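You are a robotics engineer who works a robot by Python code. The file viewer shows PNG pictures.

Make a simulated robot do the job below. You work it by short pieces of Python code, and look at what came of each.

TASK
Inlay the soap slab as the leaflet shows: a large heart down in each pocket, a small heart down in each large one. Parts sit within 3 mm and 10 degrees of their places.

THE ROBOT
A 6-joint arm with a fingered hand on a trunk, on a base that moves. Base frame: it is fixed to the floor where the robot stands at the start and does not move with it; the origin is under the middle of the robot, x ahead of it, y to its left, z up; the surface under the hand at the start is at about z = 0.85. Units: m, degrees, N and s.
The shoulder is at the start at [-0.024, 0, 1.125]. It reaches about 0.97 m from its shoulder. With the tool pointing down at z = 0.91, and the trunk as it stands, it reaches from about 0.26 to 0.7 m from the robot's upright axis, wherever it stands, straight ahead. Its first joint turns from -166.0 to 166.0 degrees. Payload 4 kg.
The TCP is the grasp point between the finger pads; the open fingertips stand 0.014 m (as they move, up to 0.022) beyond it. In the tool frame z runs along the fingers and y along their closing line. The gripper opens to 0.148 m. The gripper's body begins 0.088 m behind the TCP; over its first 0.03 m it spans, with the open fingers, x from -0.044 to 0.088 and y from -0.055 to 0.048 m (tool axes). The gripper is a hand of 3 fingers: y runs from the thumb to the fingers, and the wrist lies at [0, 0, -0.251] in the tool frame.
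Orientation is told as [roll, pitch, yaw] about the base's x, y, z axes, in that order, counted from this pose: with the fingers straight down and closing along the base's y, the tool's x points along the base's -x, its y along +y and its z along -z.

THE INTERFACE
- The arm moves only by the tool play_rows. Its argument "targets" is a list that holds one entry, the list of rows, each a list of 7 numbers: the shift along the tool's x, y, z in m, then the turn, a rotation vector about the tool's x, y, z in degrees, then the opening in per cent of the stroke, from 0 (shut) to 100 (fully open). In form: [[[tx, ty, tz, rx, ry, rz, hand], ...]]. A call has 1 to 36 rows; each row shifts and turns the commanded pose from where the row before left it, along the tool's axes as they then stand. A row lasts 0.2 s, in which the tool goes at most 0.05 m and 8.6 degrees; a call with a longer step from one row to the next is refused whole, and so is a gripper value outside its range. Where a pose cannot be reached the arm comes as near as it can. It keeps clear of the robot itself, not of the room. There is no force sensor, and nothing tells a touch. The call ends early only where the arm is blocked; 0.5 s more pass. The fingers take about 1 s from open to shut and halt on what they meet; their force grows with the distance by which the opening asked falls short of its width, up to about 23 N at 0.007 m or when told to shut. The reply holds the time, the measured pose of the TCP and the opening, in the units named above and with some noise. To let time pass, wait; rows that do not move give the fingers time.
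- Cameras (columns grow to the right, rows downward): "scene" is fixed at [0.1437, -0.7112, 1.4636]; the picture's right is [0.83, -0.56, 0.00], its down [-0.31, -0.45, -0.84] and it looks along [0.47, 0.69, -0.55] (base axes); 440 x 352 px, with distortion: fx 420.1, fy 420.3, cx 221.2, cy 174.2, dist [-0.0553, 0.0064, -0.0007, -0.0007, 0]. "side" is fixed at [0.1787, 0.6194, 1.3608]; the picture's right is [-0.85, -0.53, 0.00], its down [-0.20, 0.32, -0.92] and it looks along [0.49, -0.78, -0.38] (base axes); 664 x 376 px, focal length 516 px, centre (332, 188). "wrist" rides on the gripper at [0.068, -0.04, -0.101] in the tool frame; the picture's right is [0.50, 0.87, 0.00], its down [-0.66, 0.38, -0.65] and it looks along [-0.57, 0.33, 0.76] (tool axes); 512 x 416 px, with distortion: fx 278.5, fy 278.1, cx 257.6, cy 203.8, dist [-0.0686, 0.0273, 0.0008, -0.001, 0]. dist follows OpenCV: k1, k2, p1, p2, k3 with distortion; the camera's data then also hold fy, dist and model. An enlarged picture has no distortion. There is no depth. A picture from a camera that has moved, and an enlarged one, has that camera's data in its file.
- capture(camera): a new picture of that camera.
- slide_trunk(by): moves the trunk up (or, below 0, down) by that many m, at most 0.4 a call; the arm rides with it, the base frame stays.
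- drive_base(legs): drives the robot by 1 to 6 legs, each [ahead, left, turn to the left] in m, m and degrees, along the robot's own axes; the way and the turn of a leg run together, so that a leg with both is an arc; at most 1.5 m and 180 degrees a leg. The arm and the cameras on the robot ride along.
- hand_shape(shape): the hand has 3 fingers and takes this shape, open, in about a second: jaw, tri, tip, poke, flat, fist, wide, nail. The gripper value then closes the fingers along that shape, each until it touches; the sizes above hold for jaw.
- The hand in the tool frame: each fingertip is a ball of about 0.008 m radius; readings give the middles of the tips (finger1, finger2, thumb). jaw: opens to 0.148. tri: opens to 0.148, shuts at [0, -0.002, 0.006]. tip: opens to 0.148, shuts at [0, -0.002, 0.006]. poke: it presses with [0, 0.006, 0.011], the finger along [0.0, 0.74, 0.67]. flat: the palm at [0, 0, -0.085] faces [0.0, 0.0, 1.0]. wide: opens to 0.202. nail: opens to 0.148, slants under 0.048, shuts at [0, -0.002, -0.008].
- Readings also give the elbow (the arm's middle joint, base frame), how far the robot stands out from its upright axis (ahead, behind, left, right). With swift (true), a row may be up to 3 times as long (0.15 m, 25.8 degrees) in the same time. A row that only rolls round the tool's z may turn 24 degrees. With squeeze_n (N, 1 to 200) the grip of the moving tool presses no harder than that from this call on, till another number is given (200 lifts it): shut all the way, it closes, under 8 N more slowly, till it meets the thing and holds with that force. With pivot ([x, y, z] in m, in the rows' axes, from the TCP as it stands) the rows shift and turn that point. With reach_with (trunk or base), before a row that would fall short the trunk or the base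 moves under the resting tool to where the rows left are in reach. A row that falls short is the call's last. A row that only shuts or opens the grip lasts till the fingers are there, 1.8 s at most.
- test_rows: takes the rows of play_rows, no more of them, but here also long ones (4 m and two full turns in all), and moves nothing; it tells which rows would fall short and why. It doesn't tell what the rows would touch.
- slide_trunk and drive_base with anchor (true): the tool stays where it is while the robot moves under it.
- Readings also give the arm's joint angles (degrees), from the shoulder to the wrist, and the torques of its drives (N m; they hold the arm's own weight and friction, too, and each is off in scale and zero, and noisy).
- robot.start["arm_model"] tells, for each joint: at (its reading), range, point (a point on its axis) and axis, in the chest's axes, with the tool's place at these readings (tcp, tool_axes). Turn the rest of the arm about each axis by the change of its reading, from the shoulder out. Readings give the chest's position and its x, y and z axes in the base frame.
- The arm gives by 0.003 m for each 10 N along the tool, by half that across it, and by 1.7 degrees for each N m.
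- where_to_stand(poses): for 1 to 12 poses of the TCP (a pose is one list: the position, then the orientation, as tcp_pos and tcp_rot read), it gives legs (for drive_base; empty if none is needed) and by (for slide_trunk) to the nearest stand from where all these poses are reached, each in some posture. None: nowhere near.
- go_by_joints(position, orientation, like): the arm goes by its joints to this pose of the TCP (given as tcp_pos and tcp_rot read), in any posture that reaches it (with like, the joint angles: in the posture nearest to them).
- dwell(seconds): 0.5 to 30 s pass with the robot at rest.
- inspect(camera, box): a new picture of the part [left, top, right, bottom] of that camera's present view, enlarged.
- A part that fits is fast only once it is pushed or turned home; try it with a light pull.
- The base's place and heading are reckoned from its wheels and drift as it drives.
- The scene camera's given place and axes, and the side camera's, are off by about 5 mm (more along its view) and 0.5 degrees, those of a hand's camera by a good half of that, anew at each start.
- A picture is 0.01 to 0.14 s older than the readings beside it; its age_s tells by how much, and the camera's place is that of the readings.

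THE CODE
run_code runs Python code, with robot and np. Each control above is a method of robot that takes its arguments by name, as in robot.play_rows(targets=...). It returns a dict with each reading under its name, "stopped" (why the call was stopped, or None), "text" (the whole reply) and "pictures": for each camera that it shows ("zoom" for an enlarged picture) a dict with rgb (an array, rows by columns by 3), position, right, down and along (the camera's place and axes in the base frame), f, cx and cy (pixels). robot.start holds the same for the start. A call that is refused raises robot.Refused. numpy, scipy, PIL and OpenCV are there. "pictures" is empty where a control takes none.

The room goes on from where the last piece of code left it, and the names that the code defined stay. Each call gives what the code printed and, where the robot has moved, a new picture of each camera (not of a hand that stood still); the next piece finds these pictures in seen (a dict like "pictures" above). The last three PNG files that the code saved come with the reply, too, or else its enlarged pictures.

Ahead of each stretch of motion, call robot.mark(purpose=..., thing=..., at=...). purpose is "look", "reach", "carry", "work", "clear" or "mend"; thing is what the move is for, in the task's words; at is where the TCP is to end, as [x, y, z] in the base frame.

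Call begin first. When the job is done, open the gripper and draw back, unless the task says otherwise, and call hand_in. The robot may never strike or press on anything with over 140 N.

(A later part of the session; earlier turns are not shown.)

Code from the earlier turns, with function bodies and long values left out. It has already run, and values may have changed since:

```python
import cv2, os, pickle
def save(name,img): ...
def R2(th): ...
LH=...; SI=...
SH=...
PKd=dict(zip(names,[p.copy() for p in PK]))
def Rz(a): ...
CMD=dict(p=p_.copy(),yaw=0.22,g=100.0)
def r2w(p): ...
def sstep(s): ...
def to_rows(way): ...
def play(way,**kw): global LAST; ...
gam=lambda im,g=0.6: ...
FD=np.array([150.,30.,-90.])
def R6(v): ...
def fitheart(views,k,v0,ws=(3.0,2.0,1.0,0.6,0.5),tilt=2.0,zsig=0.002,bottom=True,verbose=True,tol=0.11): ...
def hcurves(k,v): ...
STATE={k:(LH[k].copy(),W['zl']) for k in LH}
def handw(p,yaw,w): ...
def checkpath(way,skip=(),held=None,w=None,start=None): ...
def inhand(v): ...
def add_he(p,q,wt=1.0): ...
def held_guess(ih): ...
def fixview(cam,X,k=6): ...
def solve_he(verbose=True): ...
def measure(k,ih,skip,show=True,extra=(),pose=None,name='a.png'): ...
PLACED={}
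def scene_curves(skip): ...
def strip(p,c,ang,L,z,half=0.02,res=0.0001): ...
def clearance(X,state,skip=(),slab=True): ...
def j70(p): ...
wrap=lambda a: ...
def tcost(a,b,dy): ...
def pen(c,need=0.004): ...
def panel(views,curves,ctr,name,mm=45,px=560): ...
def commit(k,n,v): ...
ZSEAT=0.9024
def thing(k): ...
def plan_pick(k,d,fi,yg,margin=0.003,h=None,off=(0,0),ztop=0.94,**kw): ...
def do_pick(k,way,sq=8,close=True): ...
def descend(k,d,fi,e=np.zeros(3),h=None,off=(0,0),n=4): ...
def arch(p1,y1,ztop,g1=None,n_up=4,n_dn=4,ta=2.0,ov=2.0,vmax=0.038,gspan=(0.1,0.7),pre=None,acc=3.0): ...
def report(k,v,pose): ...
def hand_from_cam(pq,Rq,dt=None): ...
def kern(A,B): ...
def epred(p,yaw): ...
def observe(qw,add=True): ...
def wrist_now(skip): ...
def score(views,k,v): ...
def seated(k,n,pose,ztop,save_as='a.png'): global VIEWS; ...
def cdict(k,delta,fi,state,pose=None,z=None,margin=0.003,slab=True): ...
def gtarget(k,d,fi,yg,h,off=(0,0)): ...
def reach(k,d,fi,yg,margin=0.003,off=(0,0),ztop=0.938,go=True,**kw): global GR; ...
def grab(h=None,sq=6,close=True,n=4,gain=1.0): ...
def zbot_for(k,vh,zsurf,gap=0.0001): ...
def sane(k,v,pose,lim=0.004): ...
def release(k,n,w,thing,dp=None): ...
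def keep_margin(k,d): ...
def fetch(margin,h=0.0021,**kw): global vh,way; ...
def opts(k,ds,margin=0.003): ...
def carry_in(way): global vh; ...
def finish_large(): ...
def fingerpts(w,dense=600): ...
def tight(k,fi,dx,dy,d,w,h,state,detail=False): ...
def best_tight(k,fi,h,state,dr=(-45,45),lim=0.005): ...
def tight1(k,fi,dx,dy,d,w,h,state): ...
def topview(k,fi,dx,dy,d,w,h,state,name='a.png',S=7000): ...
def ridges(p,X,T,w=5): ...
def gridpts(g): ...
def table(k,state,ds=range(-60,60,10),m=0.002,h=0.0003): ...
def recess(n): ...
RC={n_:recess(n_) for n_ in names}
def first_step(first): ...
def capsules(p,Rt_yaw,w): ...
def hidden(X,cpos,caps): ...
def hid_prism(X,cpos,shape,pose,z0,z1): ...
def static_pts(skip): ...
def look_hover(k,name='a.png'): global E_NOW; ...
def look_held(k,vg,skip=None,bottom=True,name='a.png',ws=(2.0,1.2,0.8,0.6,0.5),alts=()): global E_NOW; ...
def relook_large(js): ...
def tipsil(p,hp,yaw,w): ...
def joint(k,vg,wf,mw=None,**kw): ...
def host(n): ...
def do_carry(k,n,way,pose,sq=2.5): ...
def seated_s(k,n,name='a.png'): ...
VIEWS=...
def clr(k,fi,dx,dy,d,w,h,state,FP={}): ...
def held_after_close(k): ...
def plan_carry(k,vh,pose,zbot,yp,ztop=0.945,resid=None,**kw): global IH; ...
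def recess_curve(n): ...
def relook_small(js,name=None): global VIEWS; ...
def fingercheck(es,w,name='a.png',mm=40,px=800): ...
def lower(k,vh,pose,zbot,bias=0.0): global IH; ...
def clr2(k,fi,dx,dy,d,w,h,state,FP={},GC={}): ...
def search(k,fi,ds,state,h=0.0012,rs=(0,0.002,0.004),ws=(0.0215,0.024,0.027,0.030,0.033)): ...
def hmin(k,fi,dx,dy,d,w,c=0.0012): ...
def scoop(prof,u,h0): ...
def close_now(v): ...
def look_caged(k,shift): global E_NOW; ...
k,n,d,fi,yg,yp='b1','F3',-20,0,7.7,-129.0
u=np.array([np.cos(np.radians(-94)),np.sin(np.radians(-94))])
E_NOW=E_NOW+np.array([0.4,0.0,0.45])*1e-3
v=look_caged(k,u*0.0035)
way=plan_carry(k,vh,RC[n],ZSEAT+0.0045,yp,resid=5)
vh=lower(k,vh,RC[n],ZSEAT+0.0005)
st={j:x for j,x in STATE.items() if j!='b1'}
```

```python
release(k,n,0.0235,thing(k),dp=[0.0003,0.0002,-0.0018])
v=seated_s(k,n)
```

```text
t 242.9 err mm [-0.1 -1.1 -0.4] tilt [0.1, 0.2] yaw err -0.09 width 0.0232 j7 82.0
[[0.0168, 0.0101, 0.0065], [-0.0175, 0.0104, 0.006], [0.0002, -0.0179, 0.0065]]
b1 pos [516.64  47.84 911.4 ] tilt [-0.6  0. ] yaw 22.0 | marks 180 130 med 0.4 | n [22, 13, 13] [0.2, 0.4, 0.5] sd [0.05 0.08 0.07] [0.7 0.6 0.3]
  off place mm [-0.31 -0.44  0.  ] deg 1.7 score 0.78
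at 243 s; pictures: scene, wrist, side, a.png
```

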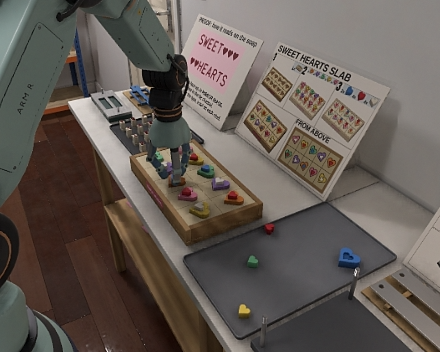

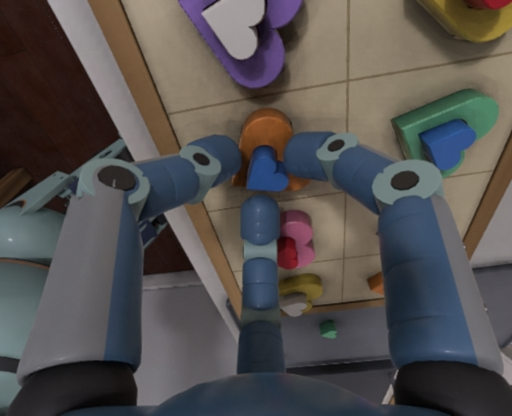

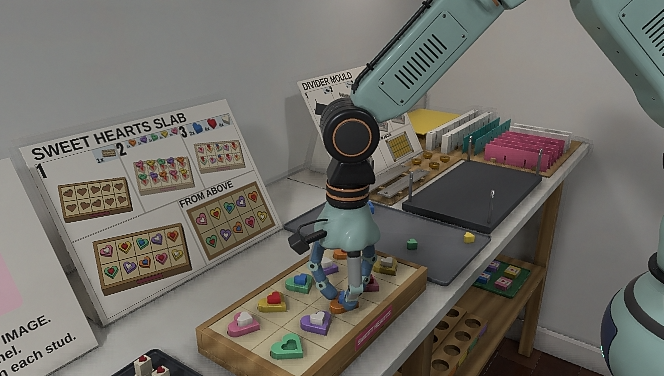

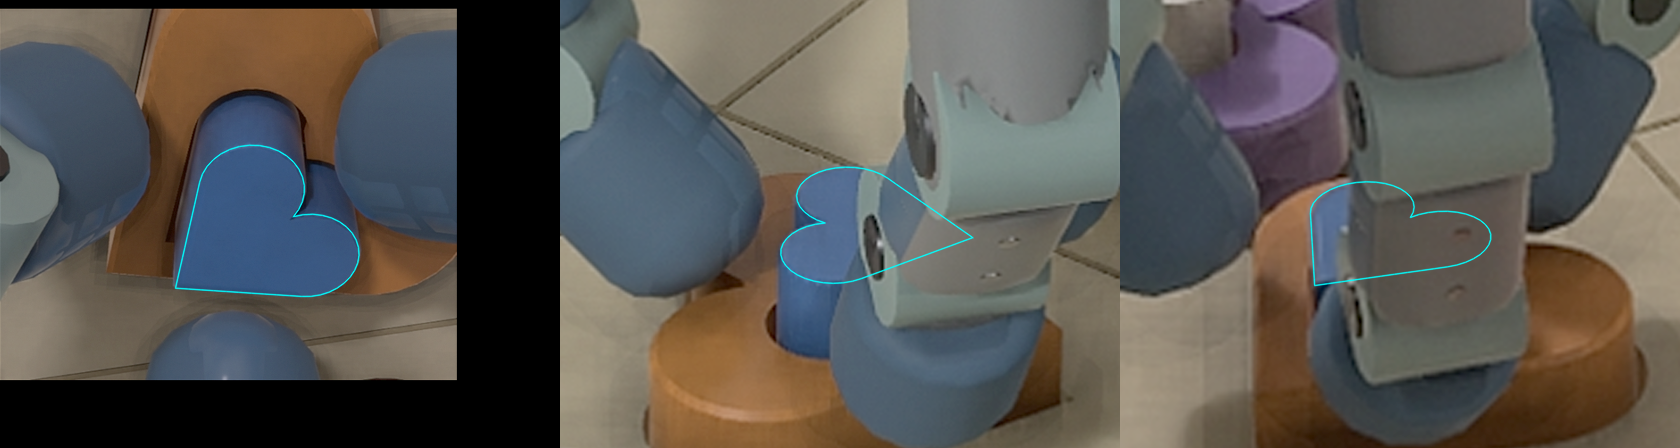

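```python
commit(k,n,v)
k,n,d,fi,yg,yp='r2','F1',-20,1,-118.6,-34.4
way=reach(k,d,fi,yg,margin=keep_margin(k,d),ztop=0.945,go=False)
X=handw(r2w(way[-1][0])-[0,0,0.016],way[-1][1],0.0235); cl=clearance(X,STATE); print([(round(a*1e3,1),b) for a,b in cl[:6]])
assert min(a for a,b in cl if b not in('rim',k))>0.004
v=reach(k,d,fi,yg,margin=keep_margin(k,d),ztop=0.945)
relook_large(['g1']); relook_small(['b1']); fingercheck([E_NOW],CMD['g']*0.00148,'b.png')
for s in range(0,12,2):
    dx,dy=u*s*1e-3; h=hmin(k,fi,dx,dy,d,0.0235); c=clr2(k,fi,dx,dy,d,0.0235,h,STATE)
    print(s,round(h*1e3,1),{j:round(x*1e3,1) for j,x in c.items()})
```

```text
clear 2b1 6b1 14b1 16r3 18r3 17w2 17r4 15r4 19r4 19box 18box 15r2 10r2
r2 rows 13 0.034 2.1 every row is in reach
[(np.float64(1.5), 'rim'), (np.float64(1.7), 'r2'), (np.float64(20.3), 'box'), (np.float64(20.4), 'slab'), (np.float64(40.2), 'o1'), (np.float64(49.3), 'r4')]
clear 2b1 6b1 14b1 16r3 18r3 17w2 17r4 15r4 19r4 19box 18box 15r2 10r2
r2 rows 13 0.034 2.1 every row is in reach
t 246.0 err mm [-0.5 -0.   0.2] tilt [-0.2, 0.0] yaw err 0.27 width 0.0232 j7 33.4
[[0.0168, 0.0101, 0.0065], [-0.0175, 0.0104, 0.006], [-0.0001, -0.0197, 0.0059]]
r2 pos [ 622.77 -185.53  867.14] tilt [-0. -0.] yaw -68.4 | marks 86 0 med 0.4 | n [23, 12, 25] [0.3, 0.5, 0.4] sd [0.06 0.05 0.04] [0.1 0.1 0.3]
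  heart off its known place mm [-0.07 -0.02 -0.06] deg 0.2
  hand off aim mm [ 1.16 -0.41 -0.17] foreseen [ 1.47 -0.18 -0.49] yaw 0.25
  tips above floor mm 22.32
g1 F1 moved [-0.03 -0.   -0.07] 0.1 vs pocket [-1.31 -0.08] -0.6 [0.89, 0.96]
b1 F3 top 911.37 vs recess [-0.3  -0.41] 1.2 tilt [-0.8 -0.2] [0.86, 0.79]
0 6.0 {'r2': np.float64(2.2), 'rim': np.float64(1.4)}
2 4.8 {'r2': np.float64(1.0), 'rim': np.float64(1.3)}
4 2.8 {'r2': np.float64(-0.3), 'rim': np.float64(1.2)}
6 1.0 {'r2': np.float64(-1.3), 'rim': np.float64(1.4)}
8 1.0 {'r2': np.float64(-2.2), 'rim': np.float64(2.9)}
10 1.0 {'r2': np.float64(-2.8), 'rim': np.float64(4.3)}
at 246 s; pictures: scene, wrist, side, a.png, b.png
```

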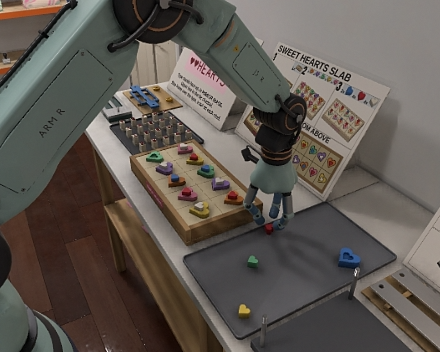

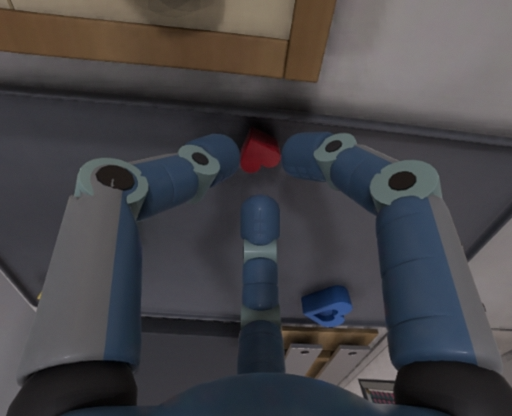

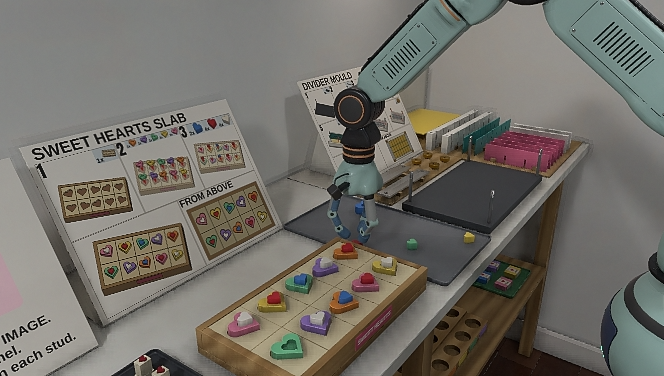

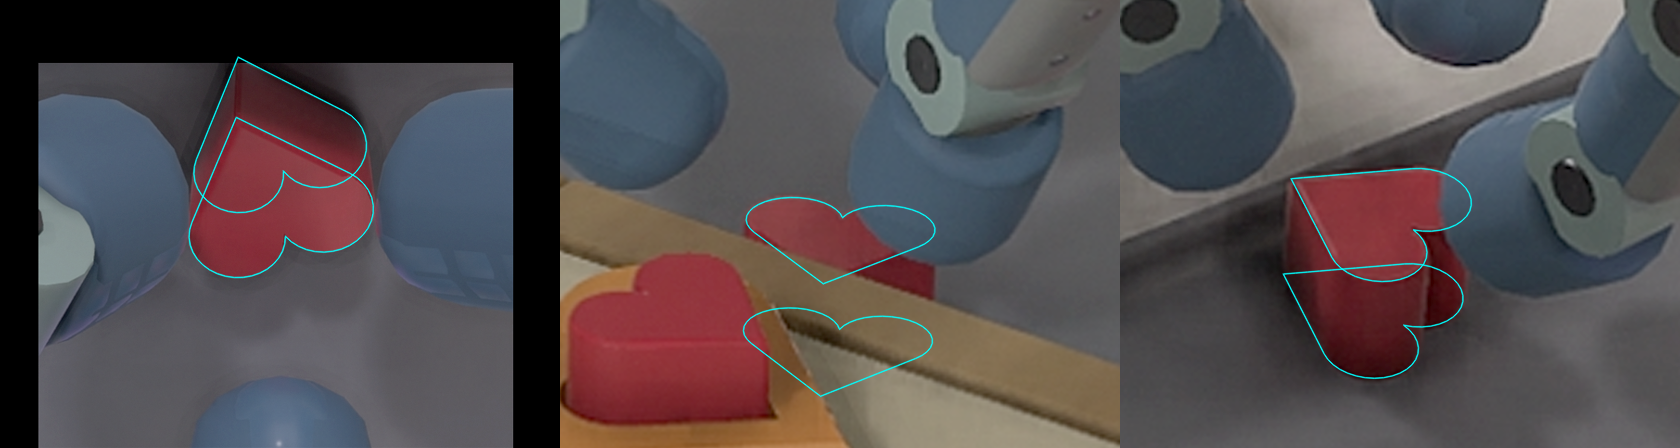

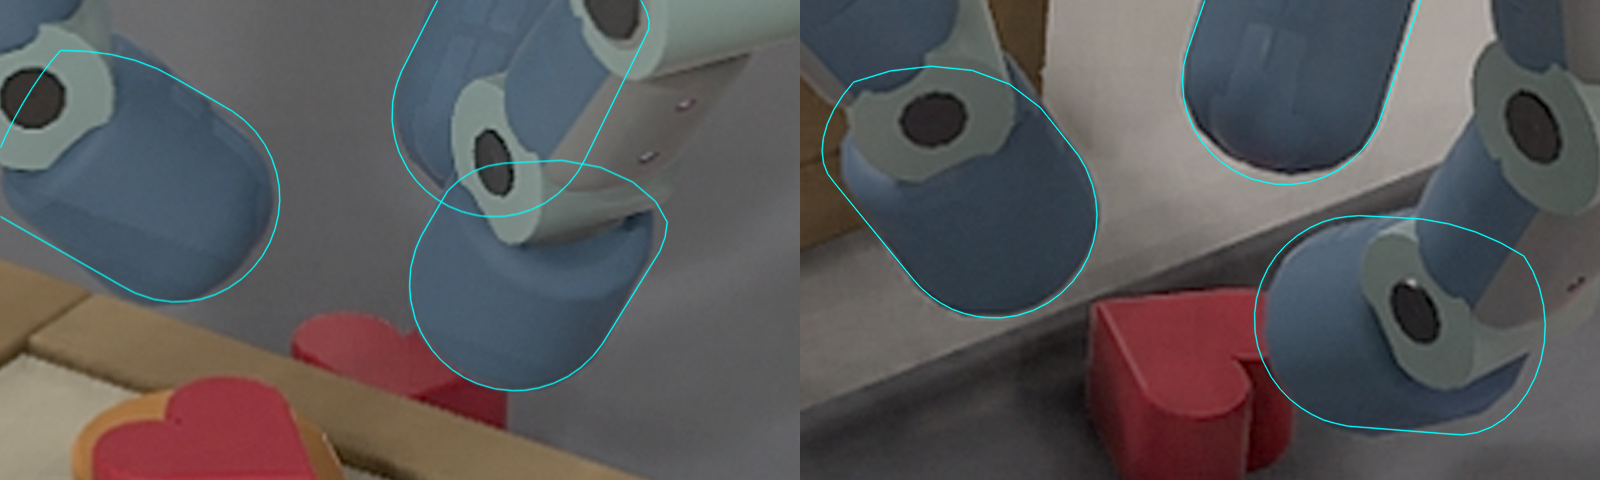

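```python
scoop([(2.5,5.1),(5.5,2.5),(7.5,1.5)],u,0.0067)
v=look_caged(k,u*0.003)
if np.degrees(np.linalg.norm(v[3:5]))<3 and score(VIEWS[:1],k,v)>0.5:
    vh=close_now(v)
```

```text
descend by [  0.2   0.2 -15.6] 0.2
clear 13rim 5rim 2rim 1rim 1rim 2rim
t 247.5 err mm [-1.  -0.8  0.3] tilt [-0.2, -0.1] yaw err 0.08 width 0.0232 j7 32.6
[[0.0168, 0.0101, 0.0065], [-0.0175, 0.0104, 0.006], [-0.0001, -0.0197, 0.0059]]
r2 pos [ 621.67 -187.33  867.21] tilt [ 0.2 -0.1] yaw -69.9 | marks 12 0 med 0.1 | n [34, 15, 33] [0.2, 0.2, 0.3] sd [0.05 0.09 0.05] [0.5 0.3 0.3]
  hand off aim mm [ 1.37 -0.14 -1.26] foreseen [ 1.43 -0.28 -0.44] yaw 0.09
tips above floor 0.40819040427653164
t 248.5 err mm [-1.  -0.6  0.4] tilt [-0.2, 0.0] yaw err 0.08 width 0.0118 j7 32.6
[[0.0109, 0.0062, 0.0061], [-0.0134, 0.0071, 0.0063], [-0.0006, -0.0148, 0.0058]]
r2 pos [ 622.34 -194.11  867.3 ] tilt [-0.4  0.4] yaw -84.7 | marks 10 0 med 0.1 | n [21, 8, 27] [0.2, 0.3, 0.1] sd [0.07 0.14 0.09] [0.9 0.5 0.6]
  off guess mm [-0.04 -1.37 -0.4 ] deg -14.8 score 0.48
  hand off aim mm [ 1.45 -0.17 -0.93] foreseen [ 1.42 -0.26 -0.55] yaw 0.07
  in hand mm [ 3.88 -0.47 -3.34] deg 3.7
at 249 s; pictures: scene, wrist, side, a.png
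```

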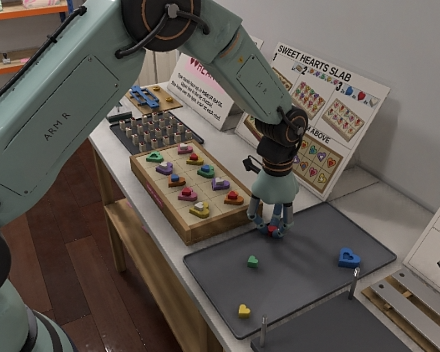

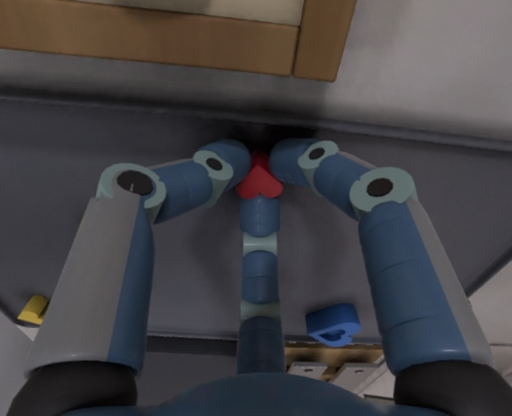

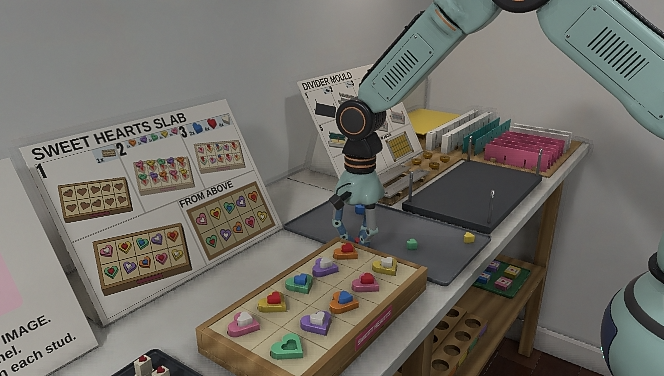

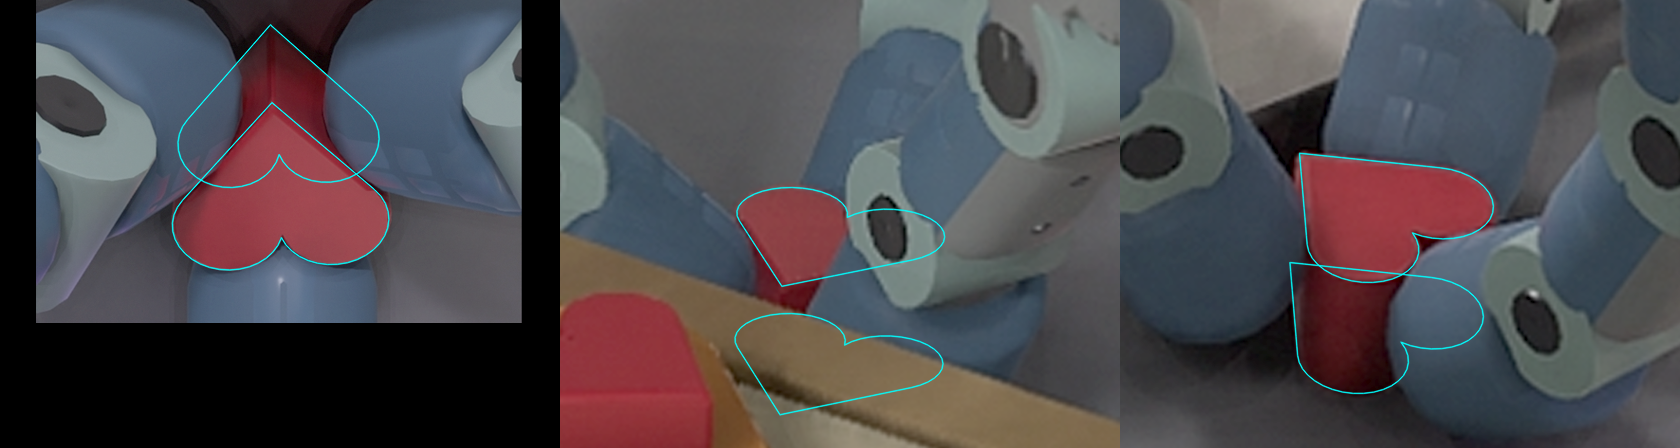

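```python
way=plan_carry(k,vh,RC[n],ZSEAT+0.0045,yp,ta=2.2)
vh=do_carry(k,n,way,RC[n],sq=2.5)
```

```text
clear 7rim 20rim 33box 40box 32box 16r4 15r4 15w2 15w2 17w2 20b1 20w4 15w4 16w4 19g1 9g1 4g1
r2 rows 17 0.035 7.4 every row is in reach
t 252.3 err mm [-1.6 -0.9 -1.3] tilt [0.0, -0.1] yaw err 0.04 width 0.0122 j7 -5.1
[[0.012, 0.0068, 0.006], [-0.0134, 0.0071, 0.0063], [-0.0006, -0.0148, 0.0058]]
r2 pos [525.28 174.91 920.09] tilt [-1.2 -1.1] yaw -5.2 | marks 83 71 med 0.3 | n [11, 16, 5] [1.0, 0.4, 0.3] sd [0.1  0.06 0.1 ] [0.7 1.8 0.4]
  off guess mm [ 0.06 -0.64 -1.23] deg -0.4 score 0.26
  hand off aim mm [-0.18  2.47 -1.37] foreseen [-0.06  2.83 -0.13] yaw -0.0
  in hand mm [ 4.09 -0.7  -3.33] deg 3.3
  vs target: bottom centre off mm [ 0.27 -0.79] yaw -0.36 bottom z 905.63
at 252 s; pictures: scene, wrist, side, a.png
```

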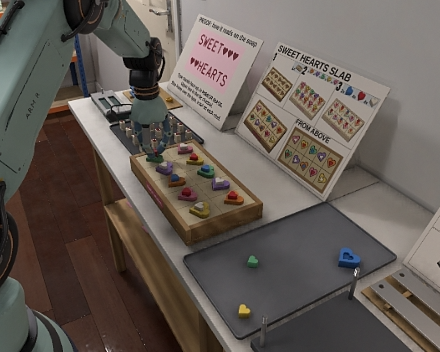

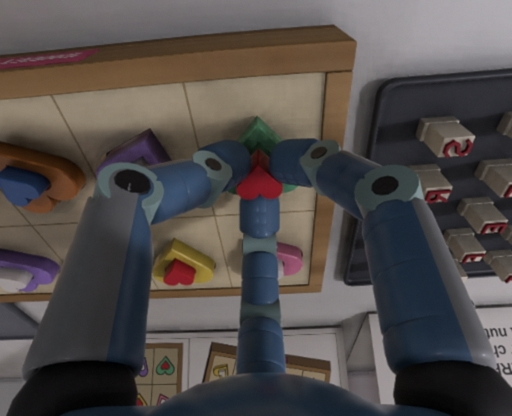

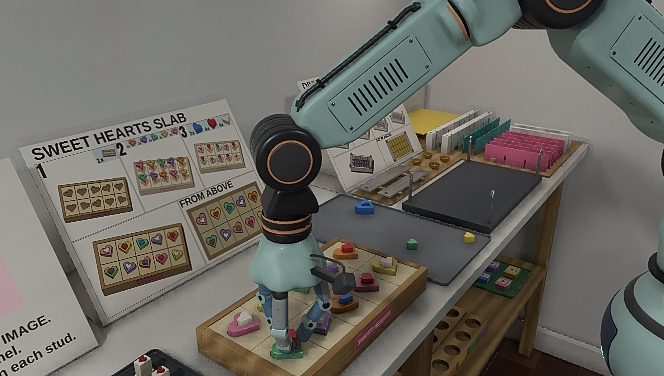

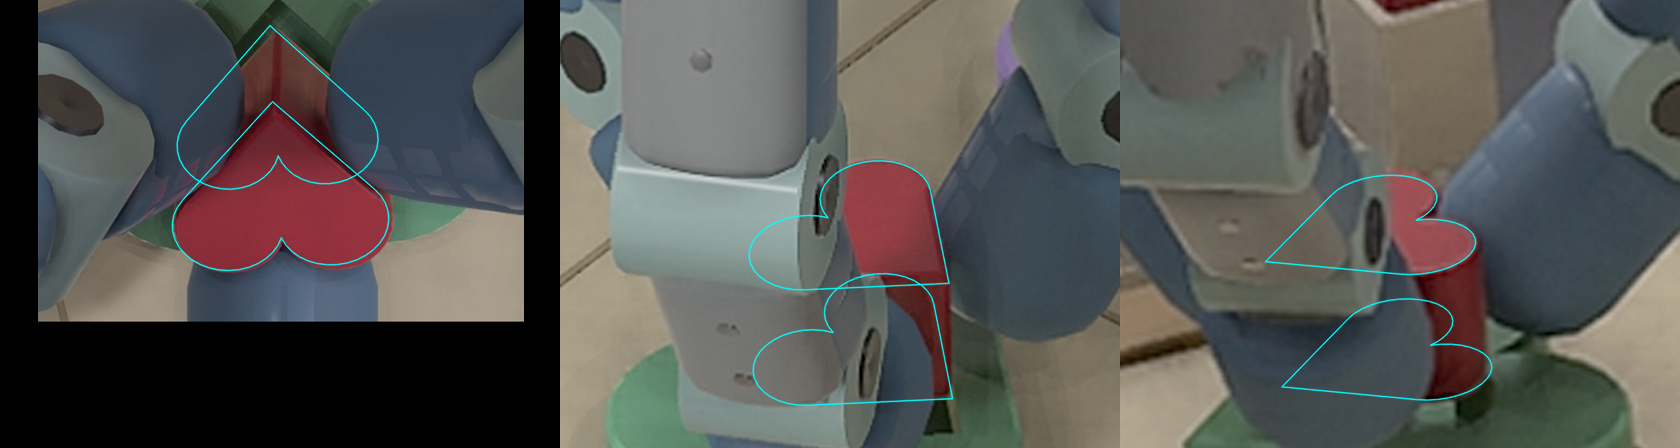

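```python
hz=r2w(CMD['p'])+E_NOW
g=np.r_[hz+Rz(CMD['yaw']+FD[fi])@np.array([3.95,-0.4,-3.34])*1e-3,np.radians([0,0,CMD['yaw']+FD[fi]+3.4])]; report(k,g,RC[n])
v,q,sc=joint(k,g,0.0135,bottom=True,ws=(0.8,0.6,0.5),tilt=1.5); report(k,v,RC[n]); print(score(VIEWS[:1],k,v))
panel(VIEWS,hcurves(k,v),v[:3]-[0,0,0.005],'a.png',mm=26,px=600)
```

```text
vs target: bottom centre off mm [-0.11 -0.18] yaw -0.29 bottom z 905.68
r2 pos [525.2  175.13 920.71] tilt [ 0.7 -0.8] yaw -5.3 | marks 83 72 med 0.4 | n [15, 18, 4] [0.4, 0.3, 3.4] sd [0.09 0.06 0.08] [0.5 1.2 0.4]
  vs target: bottom centre off mm [ 0.09 -0.09] yaw -0.42 bottom z 906.28
0.6956521739130435
at 252 s; pictures: a.png
```

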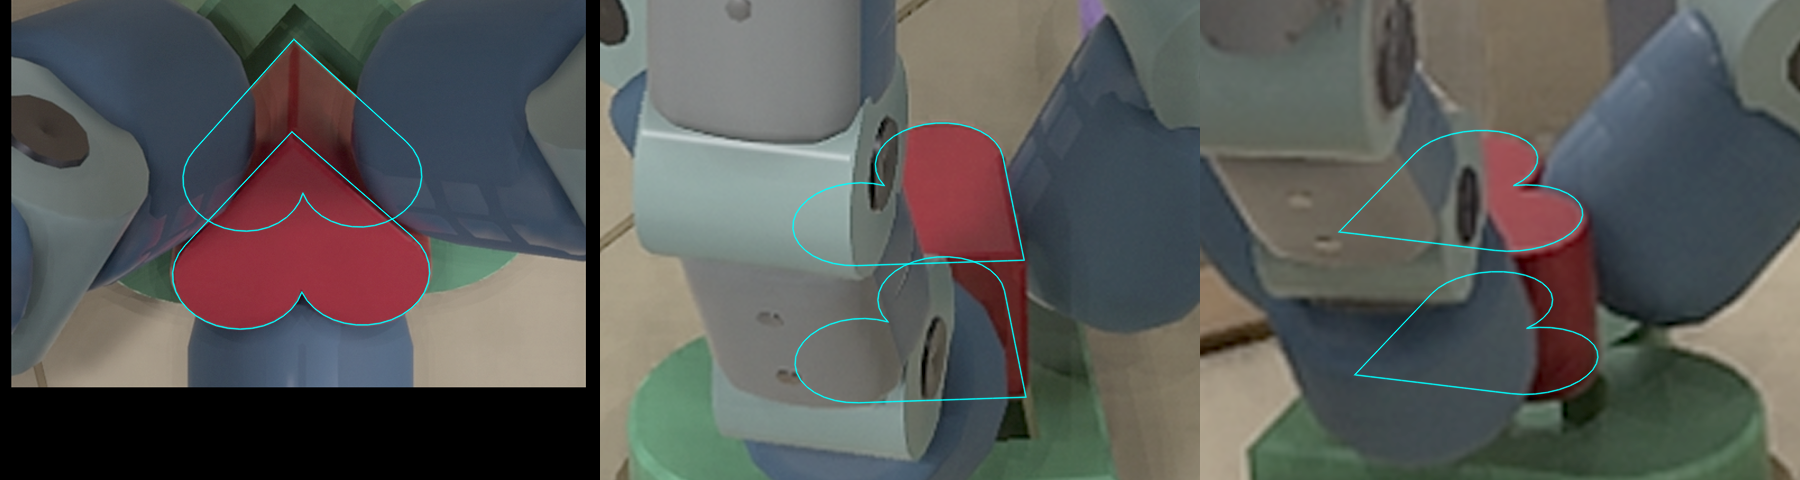

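```python
vh=v.copy(); vh[2]-=0.0002
vh=lower(k,vh,RC[n],ZSEAT+0.0003)
```

```text
correction mm [-0.08  0.09 -3.38] deg 0.43 tangential 0.12
t 253.2 err mm [-0.3  0.2 -0.2] tilt [0.1, -0.2] yaw err 0.11 width 0.0122 j7 -5.6
[[0.012, 0.0068, 0.006], [-0.0134, 0.0071, 0.0063], [-0.0006, -0.0148, 0.0058]]
r2 pos [525.83 175.92 917.85] tilt [ 1.3 -2.1] yaw -4.7 | marks 72 68 med 0.3 | n [19, 17, 0] [0.3, 0.2, None] sd [0.11 0.06 0.08] [0.4 1.6 0.4]
  off guess mm [0.73 0.68 0.72] deg 0.2 score 0.78
  hand off aim mm [ 0.54  3.16 -0.81] foreseen [-0.09  2.75 -0.42] yaw 0.03
  in hand mm [ 3.97 -0.51 -2.75] deg 3.5
  vs target: bottom centre off mm [1.06 0.81] yaw 0.18 bottom z 903.36
at 253 s; pictures: scene, wrist, side, a.png, b.png
```

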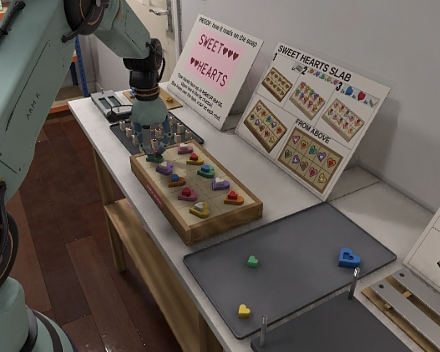

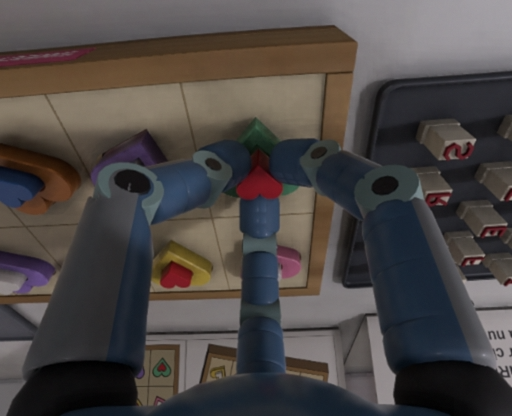

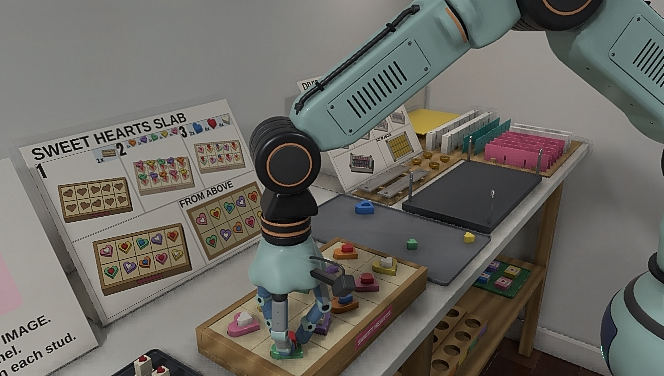

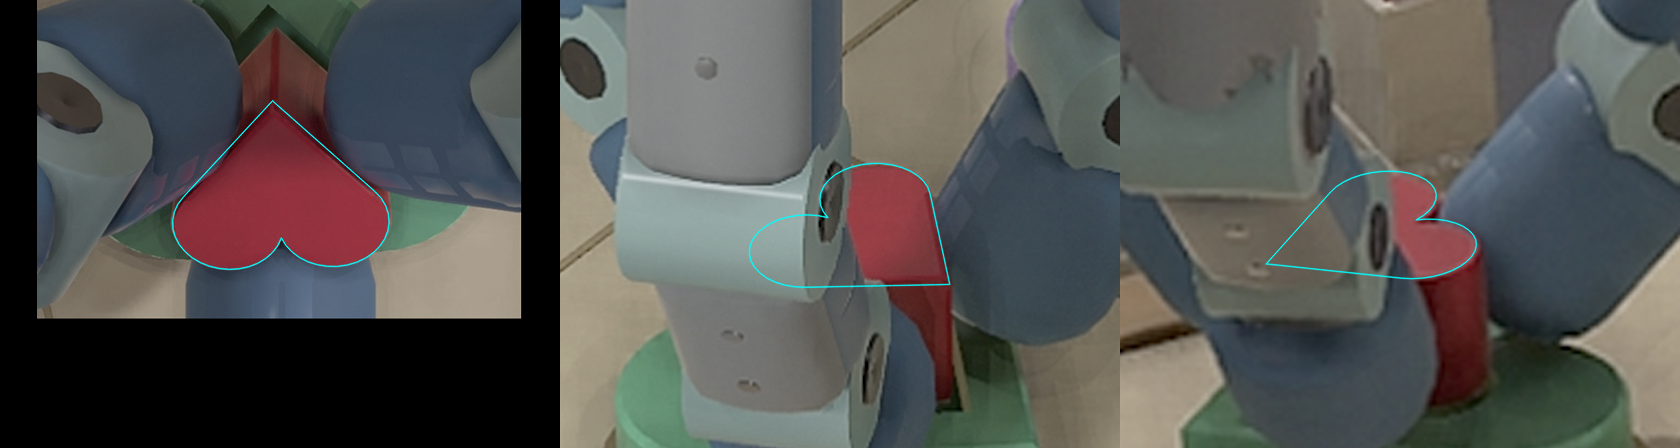

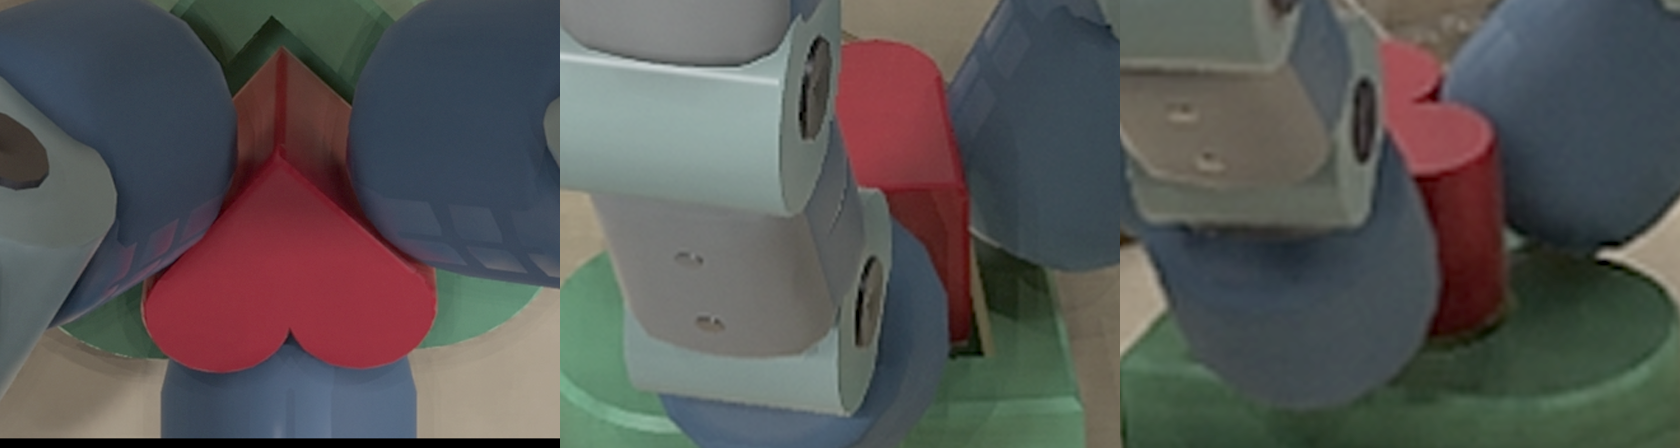

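```python
IH=inhand(vh); p1=CMD['p']+np.array([-0.0006,-0.0006,-0.0003])
robot.mark(purpose='carry',thing=thing(k),at=[float(a) for a in p1])
r=play([(p1,CMD['yaw'],CMD['g'])]*2)
g=held_guess(IH); g[3:5]=np.radians([0.7,-0.6])
v,q,sc=joint(k,g,0.0135,bottom=True,ws=(1.2,0.8,0.6,0.5),tilt=1.0); report(k,v,RC[n]); E_NOW=observe(q)
panel(VIEWS,hcurves(k,v),v[:3]-[0,0,0.005],'a.png',mm=26); panel(VIEWS,[],np.r_[RC[n][:2],ZSEAT+0.005],'b.png',mm=22)
```

```text
t 253.7 err mm [-0.8 -0.  -0.1] tilt [0.1, -0.2] yaw err 0.11 width 0.0122 j7 -5.6
r2 pos [525.42 175.08 917.43] tilt [ 1.5 -0.3] yaw -4.7 | marks 77 70 med 0.3 | n [13, 18, 5] [0.5, 0.4, 2.6] sd [0.08 0.07 0.08] [0.4 0.9 0.4]
  vs target: bottom centre off mm [0.2  0.03] yaw 0.12 bottom z 903.02
  hand off aim mm [ 0.37  3.05 -0.66] foreseen [ 0.03  2.82 -0.5 ] yaw 0.03
at 254 s; pictures: scene, wrist, side, a.png, b.png
```

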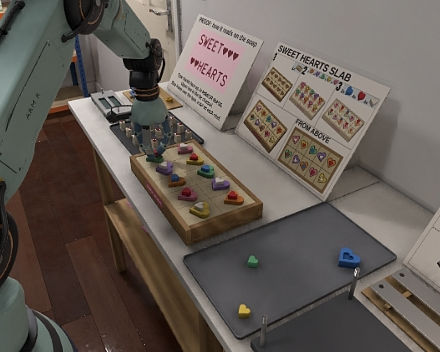

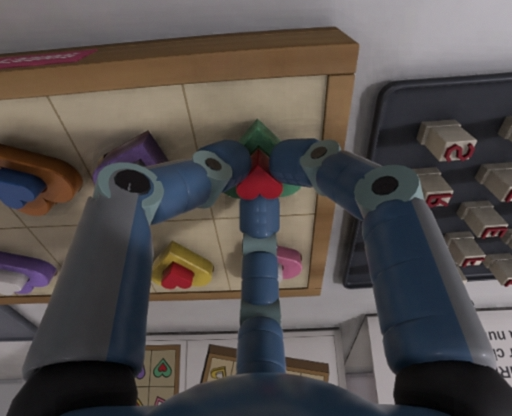

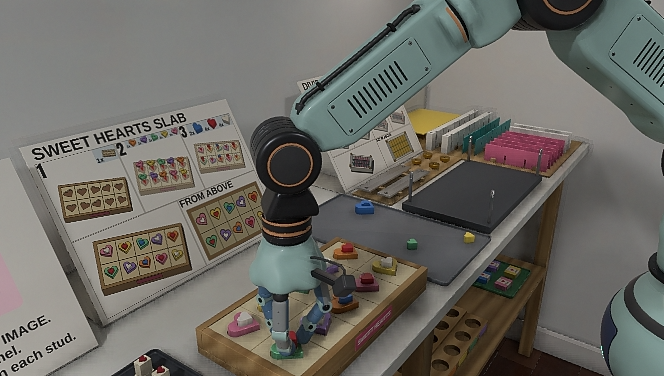

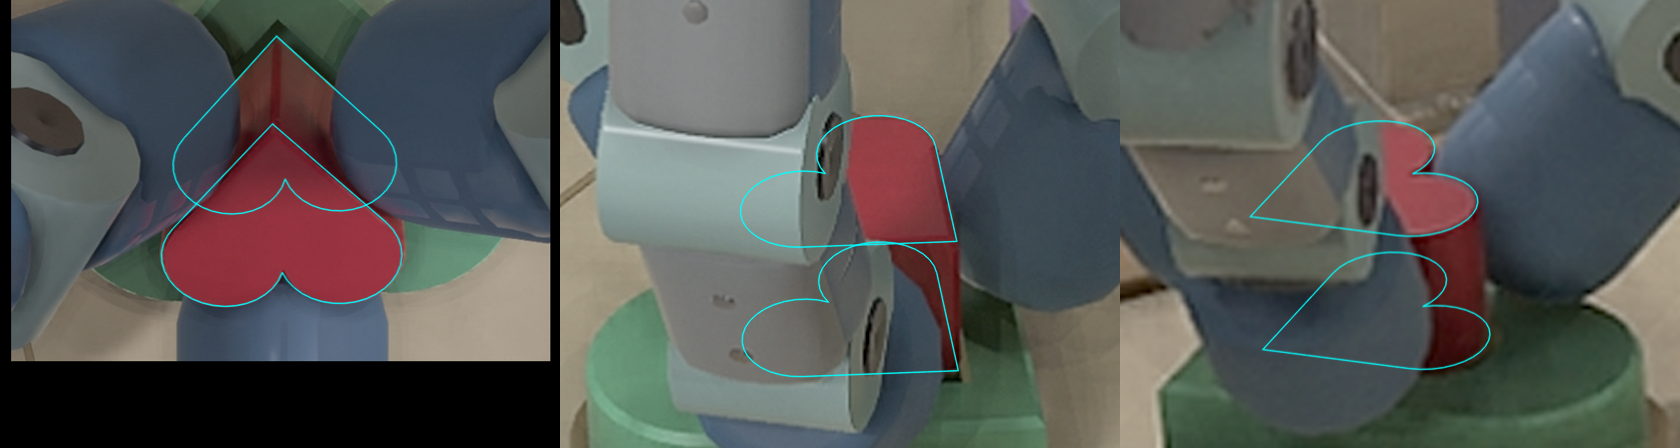

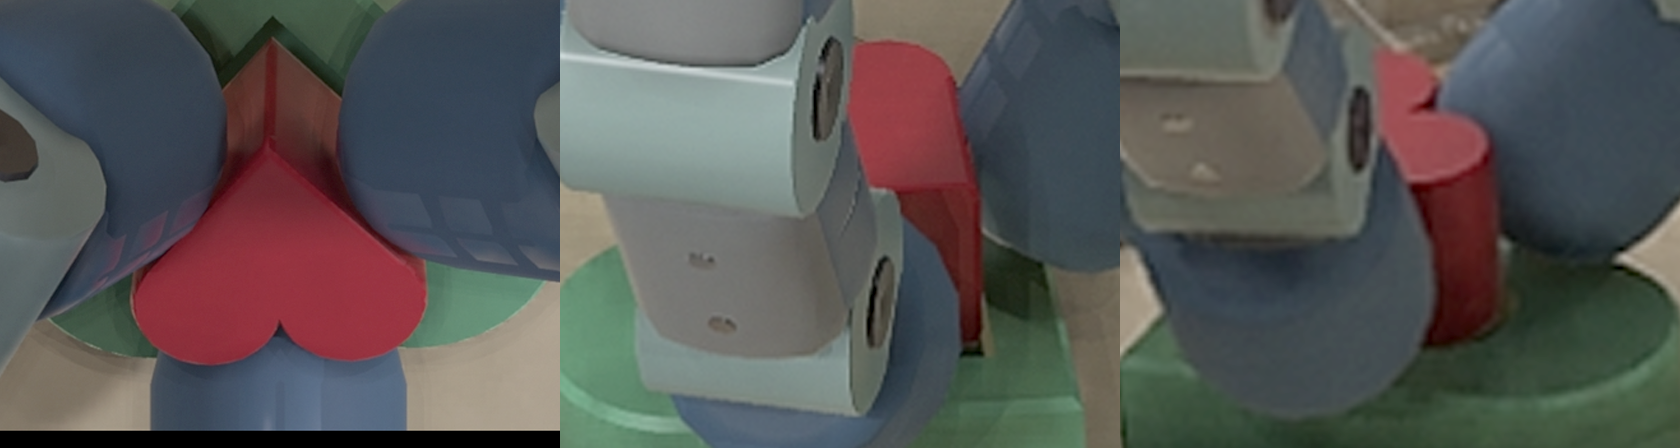

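```python
release(k,n,0.026,thing(k))
v=seated_s(k,n)
```

```text
t 254.7 err mm [-0.7  0.1 -0. ] tilt [0.1, -0.2] yaw err 0.11 width 0.0256 j7 -5.6
[[0.0174, 0.01, 0.0069], [-0.0178, 0.0097, 0.0064], [0.0004, -0.0211, 0.0065]]
r2 pos [524.84 175.83 911.61] tilt [ 0.9 -1.2] yaw -5.9 | marks 119 76 med 0.4 | n [19, 16, 4] [0.4, 0.2, 2.2] sd [0.1  0.06 0.09] [0.5 1.7 0.4]
  off place mm [-0.47  0.41  0.21] deg -1.1 score 0.67
at 255 s; pictures: scene, wrist, side, a.png
```

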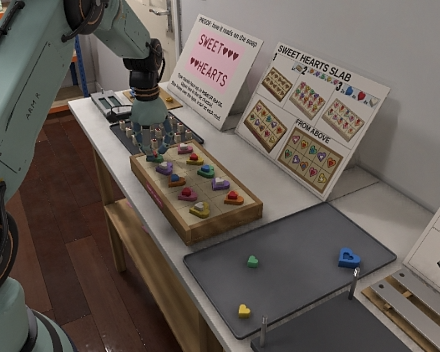

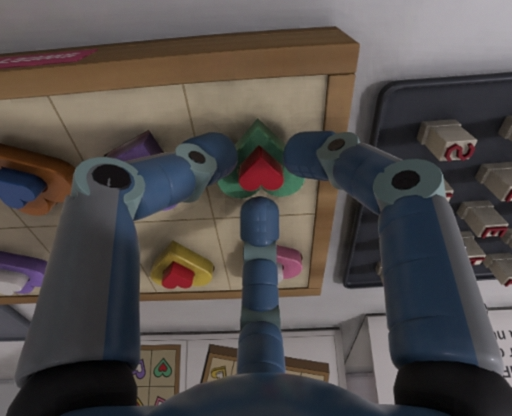

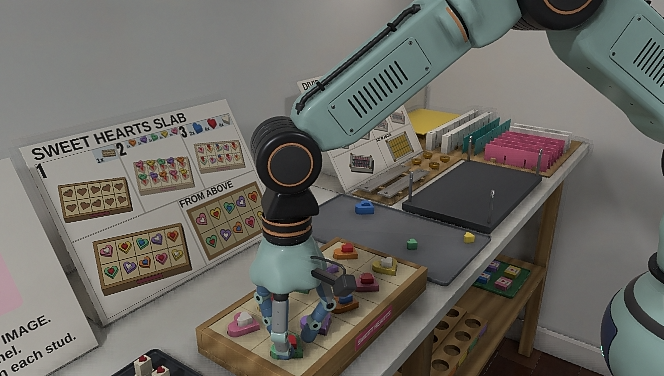

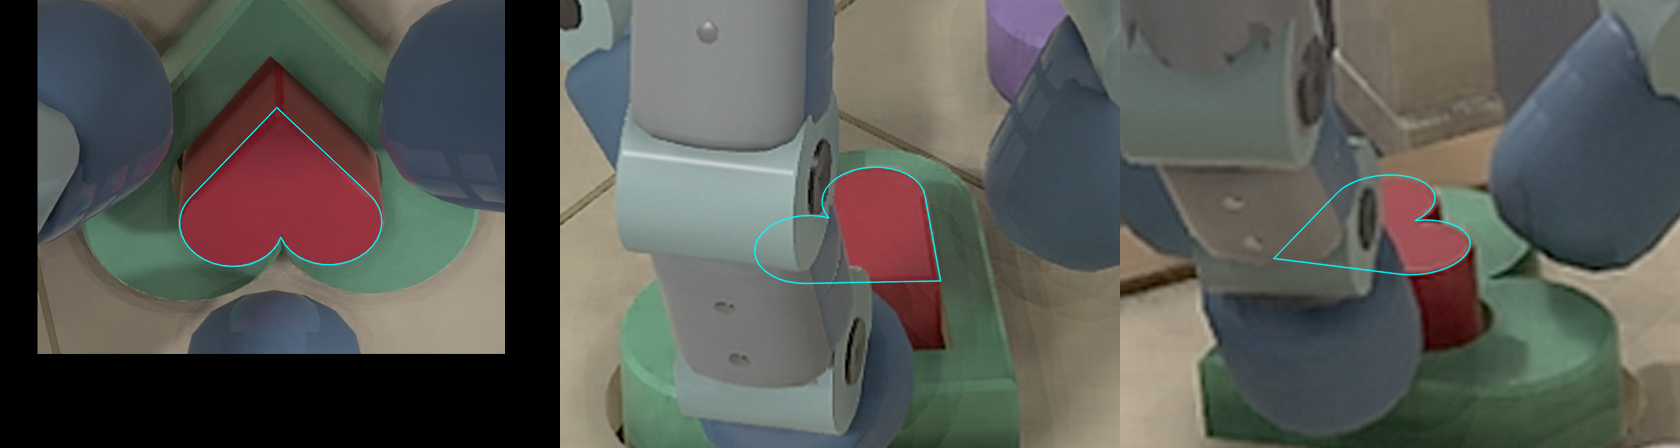

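```python
commit(k,n,v)
p0=CMD['p'].copy(); y0=CMD['yaw']; p1=np.array([0.43,0.115,1.09]); N_=9; way=[]
for t in range(1,N_+1):
    a=float(sstep((t-1.8)/(N_-1.8))); b=float(sstep(t/N_))
    way.append((np.r_[p0[:2]+(p1-p0)[:2]*a,p0[2]+(p1-p0)[2]*b],y0,CMD['g'] if t<4 else 100.0))
checkpath(way); rows=np.array(to_rows(way)); print(np.linalg.norm(rows[:,:3],axis=1).max()); txt=robot.test_rows(targets=[rows.tolist()])['text'].split('\n')[0]; print(txt); assert txt.startswith('every row')
robot.mark(purpose='clear',thing=thing(k),at=[float(a) for a in p1])
r=play(way+[way[-1]])
relook_large([j for j in PLACED if j in LH]); relook_small([j for j in PLACED if j in SH])
```

```text
clear 3g1 7r2 22r2 62box 91box 120slab 145slab 166slab 178slab
0.03542431455356432
every row is in reach
t 256.9 err mm [-2.6 -2.2 -0.5] tilt [0.2, -0.2] yaw err 0.11 width 0.1471 j7 -3.1
y2 F5 moved [ 0.17 -0.07 -0.15] -0.5 vs pocket [ 0.7  -0.07] -0.3 [0.52, 0.57]
v2 F2 moved [ 0.01 -0.15 -0.06] 0.2 vs pocket [0.78 0.04] 0.1 [0.53, 0.54]
v1 B4 moved [-0.01  0.15  0.03] -0.3 vs pocket [ 0.22 -0.79] -0.9 [0.61, 0.51]
o1 B5 moved [-0.45 -0.35 -0.11] 0.1 vs pocket [-0.56 -0.95] 0.0 [0.63, 0.61]
o2 F3 moved [-0.05  0.   -0.12] -0.1 vs pocket [-0.07  0.39] -0.6 [0.52, 0.74]
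p1 F4 moved [ 0.41 -0.06 -0.16] 0.1 vs pocket [ 0.52 -0.27] 1.0 [0.64, 0.66]
g2 B3 moved [ 0.04 -0.01 -0.07] 0.0 vs pocket [0.53 0.18] 0.5 [0.68, 0.56]
g1 F1 moved [ 0.37 -0.08 -0.32] 0.1 vs pocket [-0.94 -0.16] -0.5 [0.59, 0.59]
p2 B1 moved [ 0.16  0.17 -0.16] -0.4 vs pocket [-0.64 -0.48] -1.8 [0.61, 0.67]
y1 B2 moved [-0.07 -0.35 -0.05] -0.3 vs pocket [-0.39 -0.37] -0.9 [0.62, 0.71]
w2 B4 top 911.48 vs recess [0.16 0.01] 2.6 tilt [-0.6 -0.1] [1.0, 0.95]
r3 F4 top 911.42 vs recess [0.04 0.02] -0.5 tilt [-0.1  0.2] [1.0, 0.84]
r4 B5 top 911.39 vs recess [-0.37 -0.17] -3.3 tilt [-0.1 -0.1] [0.94, 0.97]
w3 F5 top 911.49 vs recess [0.04 0.06] -0.4 tilt [-1.1 -0.3] [0.86, 1.0]
b2 B3 top 911.53 vs recess [-0.01  0.05] 2.8 tilt [0.  0.2] [0.95, 1.0]
r1 B2 top 911.47 vs recess [0.11 0.52] 1.1 tilt [-0.1  0.3] [1.0, 0.9]
w4 F2 top 911.56 vs recess [-0.43  0.27] 0.5 tilt [-0.6 -0.3] [1.0, 1.0]
w1 B1 top 911.42 vs recess [ 0.02 -0.44] 1.3 tilt [-0.3 -0.4] [0.9, 0.88]
b1 F3 top 911.37 vs recess [-0.28 -0.38] 1.1 tilt [-1.1 -0.1] [0.97, 0.85]
r2 F1 top 911.35 vs recess [-0.34  0.3 ] -1.8 tilt [ 0.  -0.2] [0.97, 1.0]
at 257 s; pictures: scene, wrist, side, 1833_zoom.png, 1834_zoom.png, 1835_zoom.png
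```

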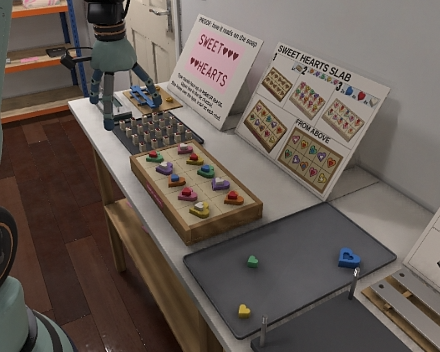

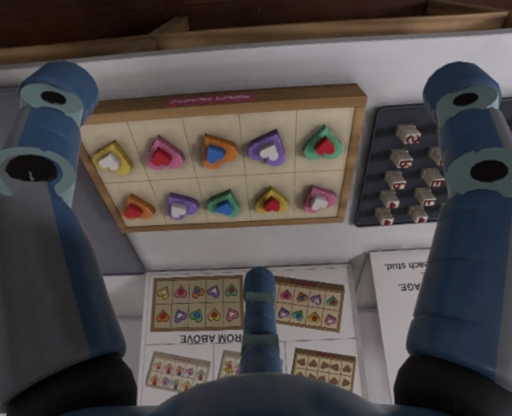

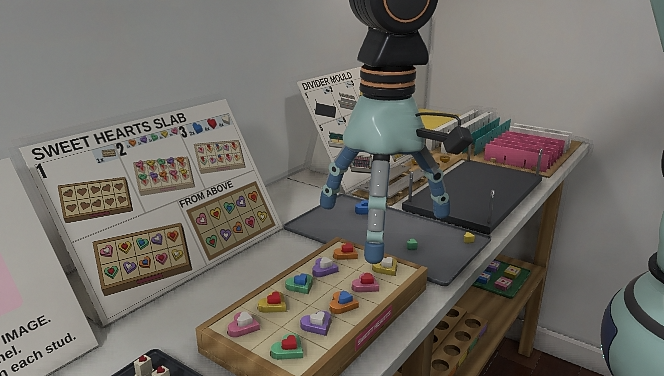

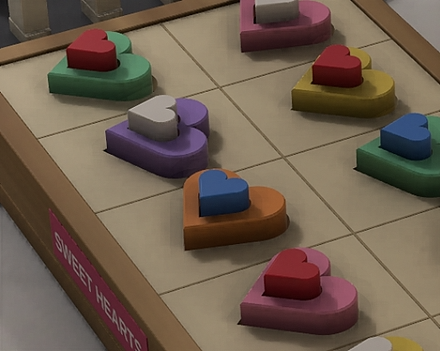

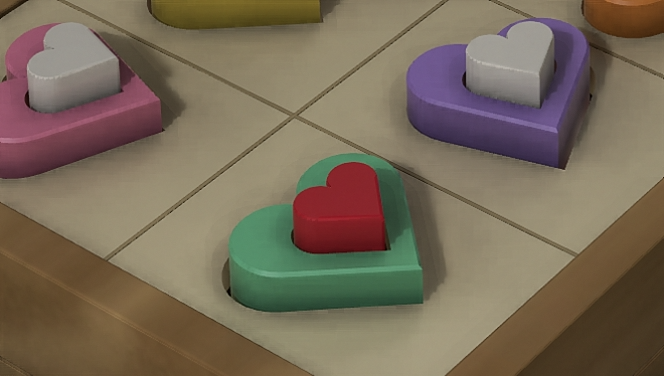

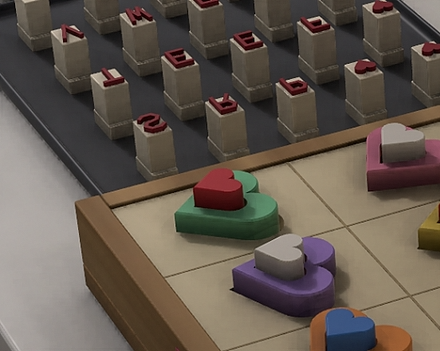

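```python
for j,nn in PLACED.items():
    if j in SH:
        P=PKd[nn]; c=P[:2]+R2(P[2])@[SI[3],0]; print(nn,host(nn),j,'small vs pocket mm',round(np.linalg.norm(STATE[j][0][:2]-c)*1e3,2),'deg',round(float(wrap(np.degrees(STATE[j][0][2]-P[2]))),1))
for j in ['gs','ys','blue']:
    po,top=STATE[j]; vg=np.array([*po[:2],top,0,0,po[2]])
    vj=fitheart([fixview('side',vg[:3]),fixview('scene',vg[:3])],j,vg,ws=(2,1.2,0.8,0.6,0.5),zsig=0.0001,tilt=0.1,verbose=False)
    print(j,'moved',((vj[:3]-vg[:3])*1e3).round(2),np.degrees(vj[5]-vg[5]).round(1))
a=robot.inspect(camera='wrist',box=[75,75,375,245])['pictures']['zoom']['rgb'][::-1,::-1]
b=robot.inspect(camera='wrist',box=[142,268,252,348])['pictures']['zoom']['rgb'][::-1,::-1]
c=robot.inspect(camera='side',box=[165,175,285,270])['pictures']['zoom']['rgb']
H_=520; rs=lambda im: cv2.resize(gam(np.ascontiguousarray(im),0.8),(int(im.shape[1]*H_/im.shape[0]),H_),interpolation=cv2.INTER_CUBIC)
save('a.png',np.hstack([rs(a),rs(b)])); save('b.png',rs(c))
```

```text
B4 v1 w2 small vs pocket mm 0.95 deg 2.0
F4 p1 r3 small vs pocket mm 0.65 deg 0.6
B5 o1 r4 small vs pocket mm 1.46 deg -3.2
F5 y2 w3 small vs pocket mm 0.56 deg -0.2
B3 g2 b2 small vs pocket mm 0.5 deg 3.3
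B2 y1 r1 small vs pocket mm 0.36 deg 0.3
F2 v2 w4 small vs pocket mm 0.58 deg 0.4
B1 p2 w1 small vs pocket mm 1.01 deg -0.5
F3 o2 b1 small vs pocket mm 0.32 deg 0.6
F1 g1 r2 small vs pocket mm 1.67 deg -2.5
gs moved [ 0.03 -0.03 -0.03] 0.0
ys moved [-0.   -0.05 -0.  ] -0.0
blue moved [-0.02 -0.04  0.05] -0.1
at 257 s; pictures: a.png, b.png
```

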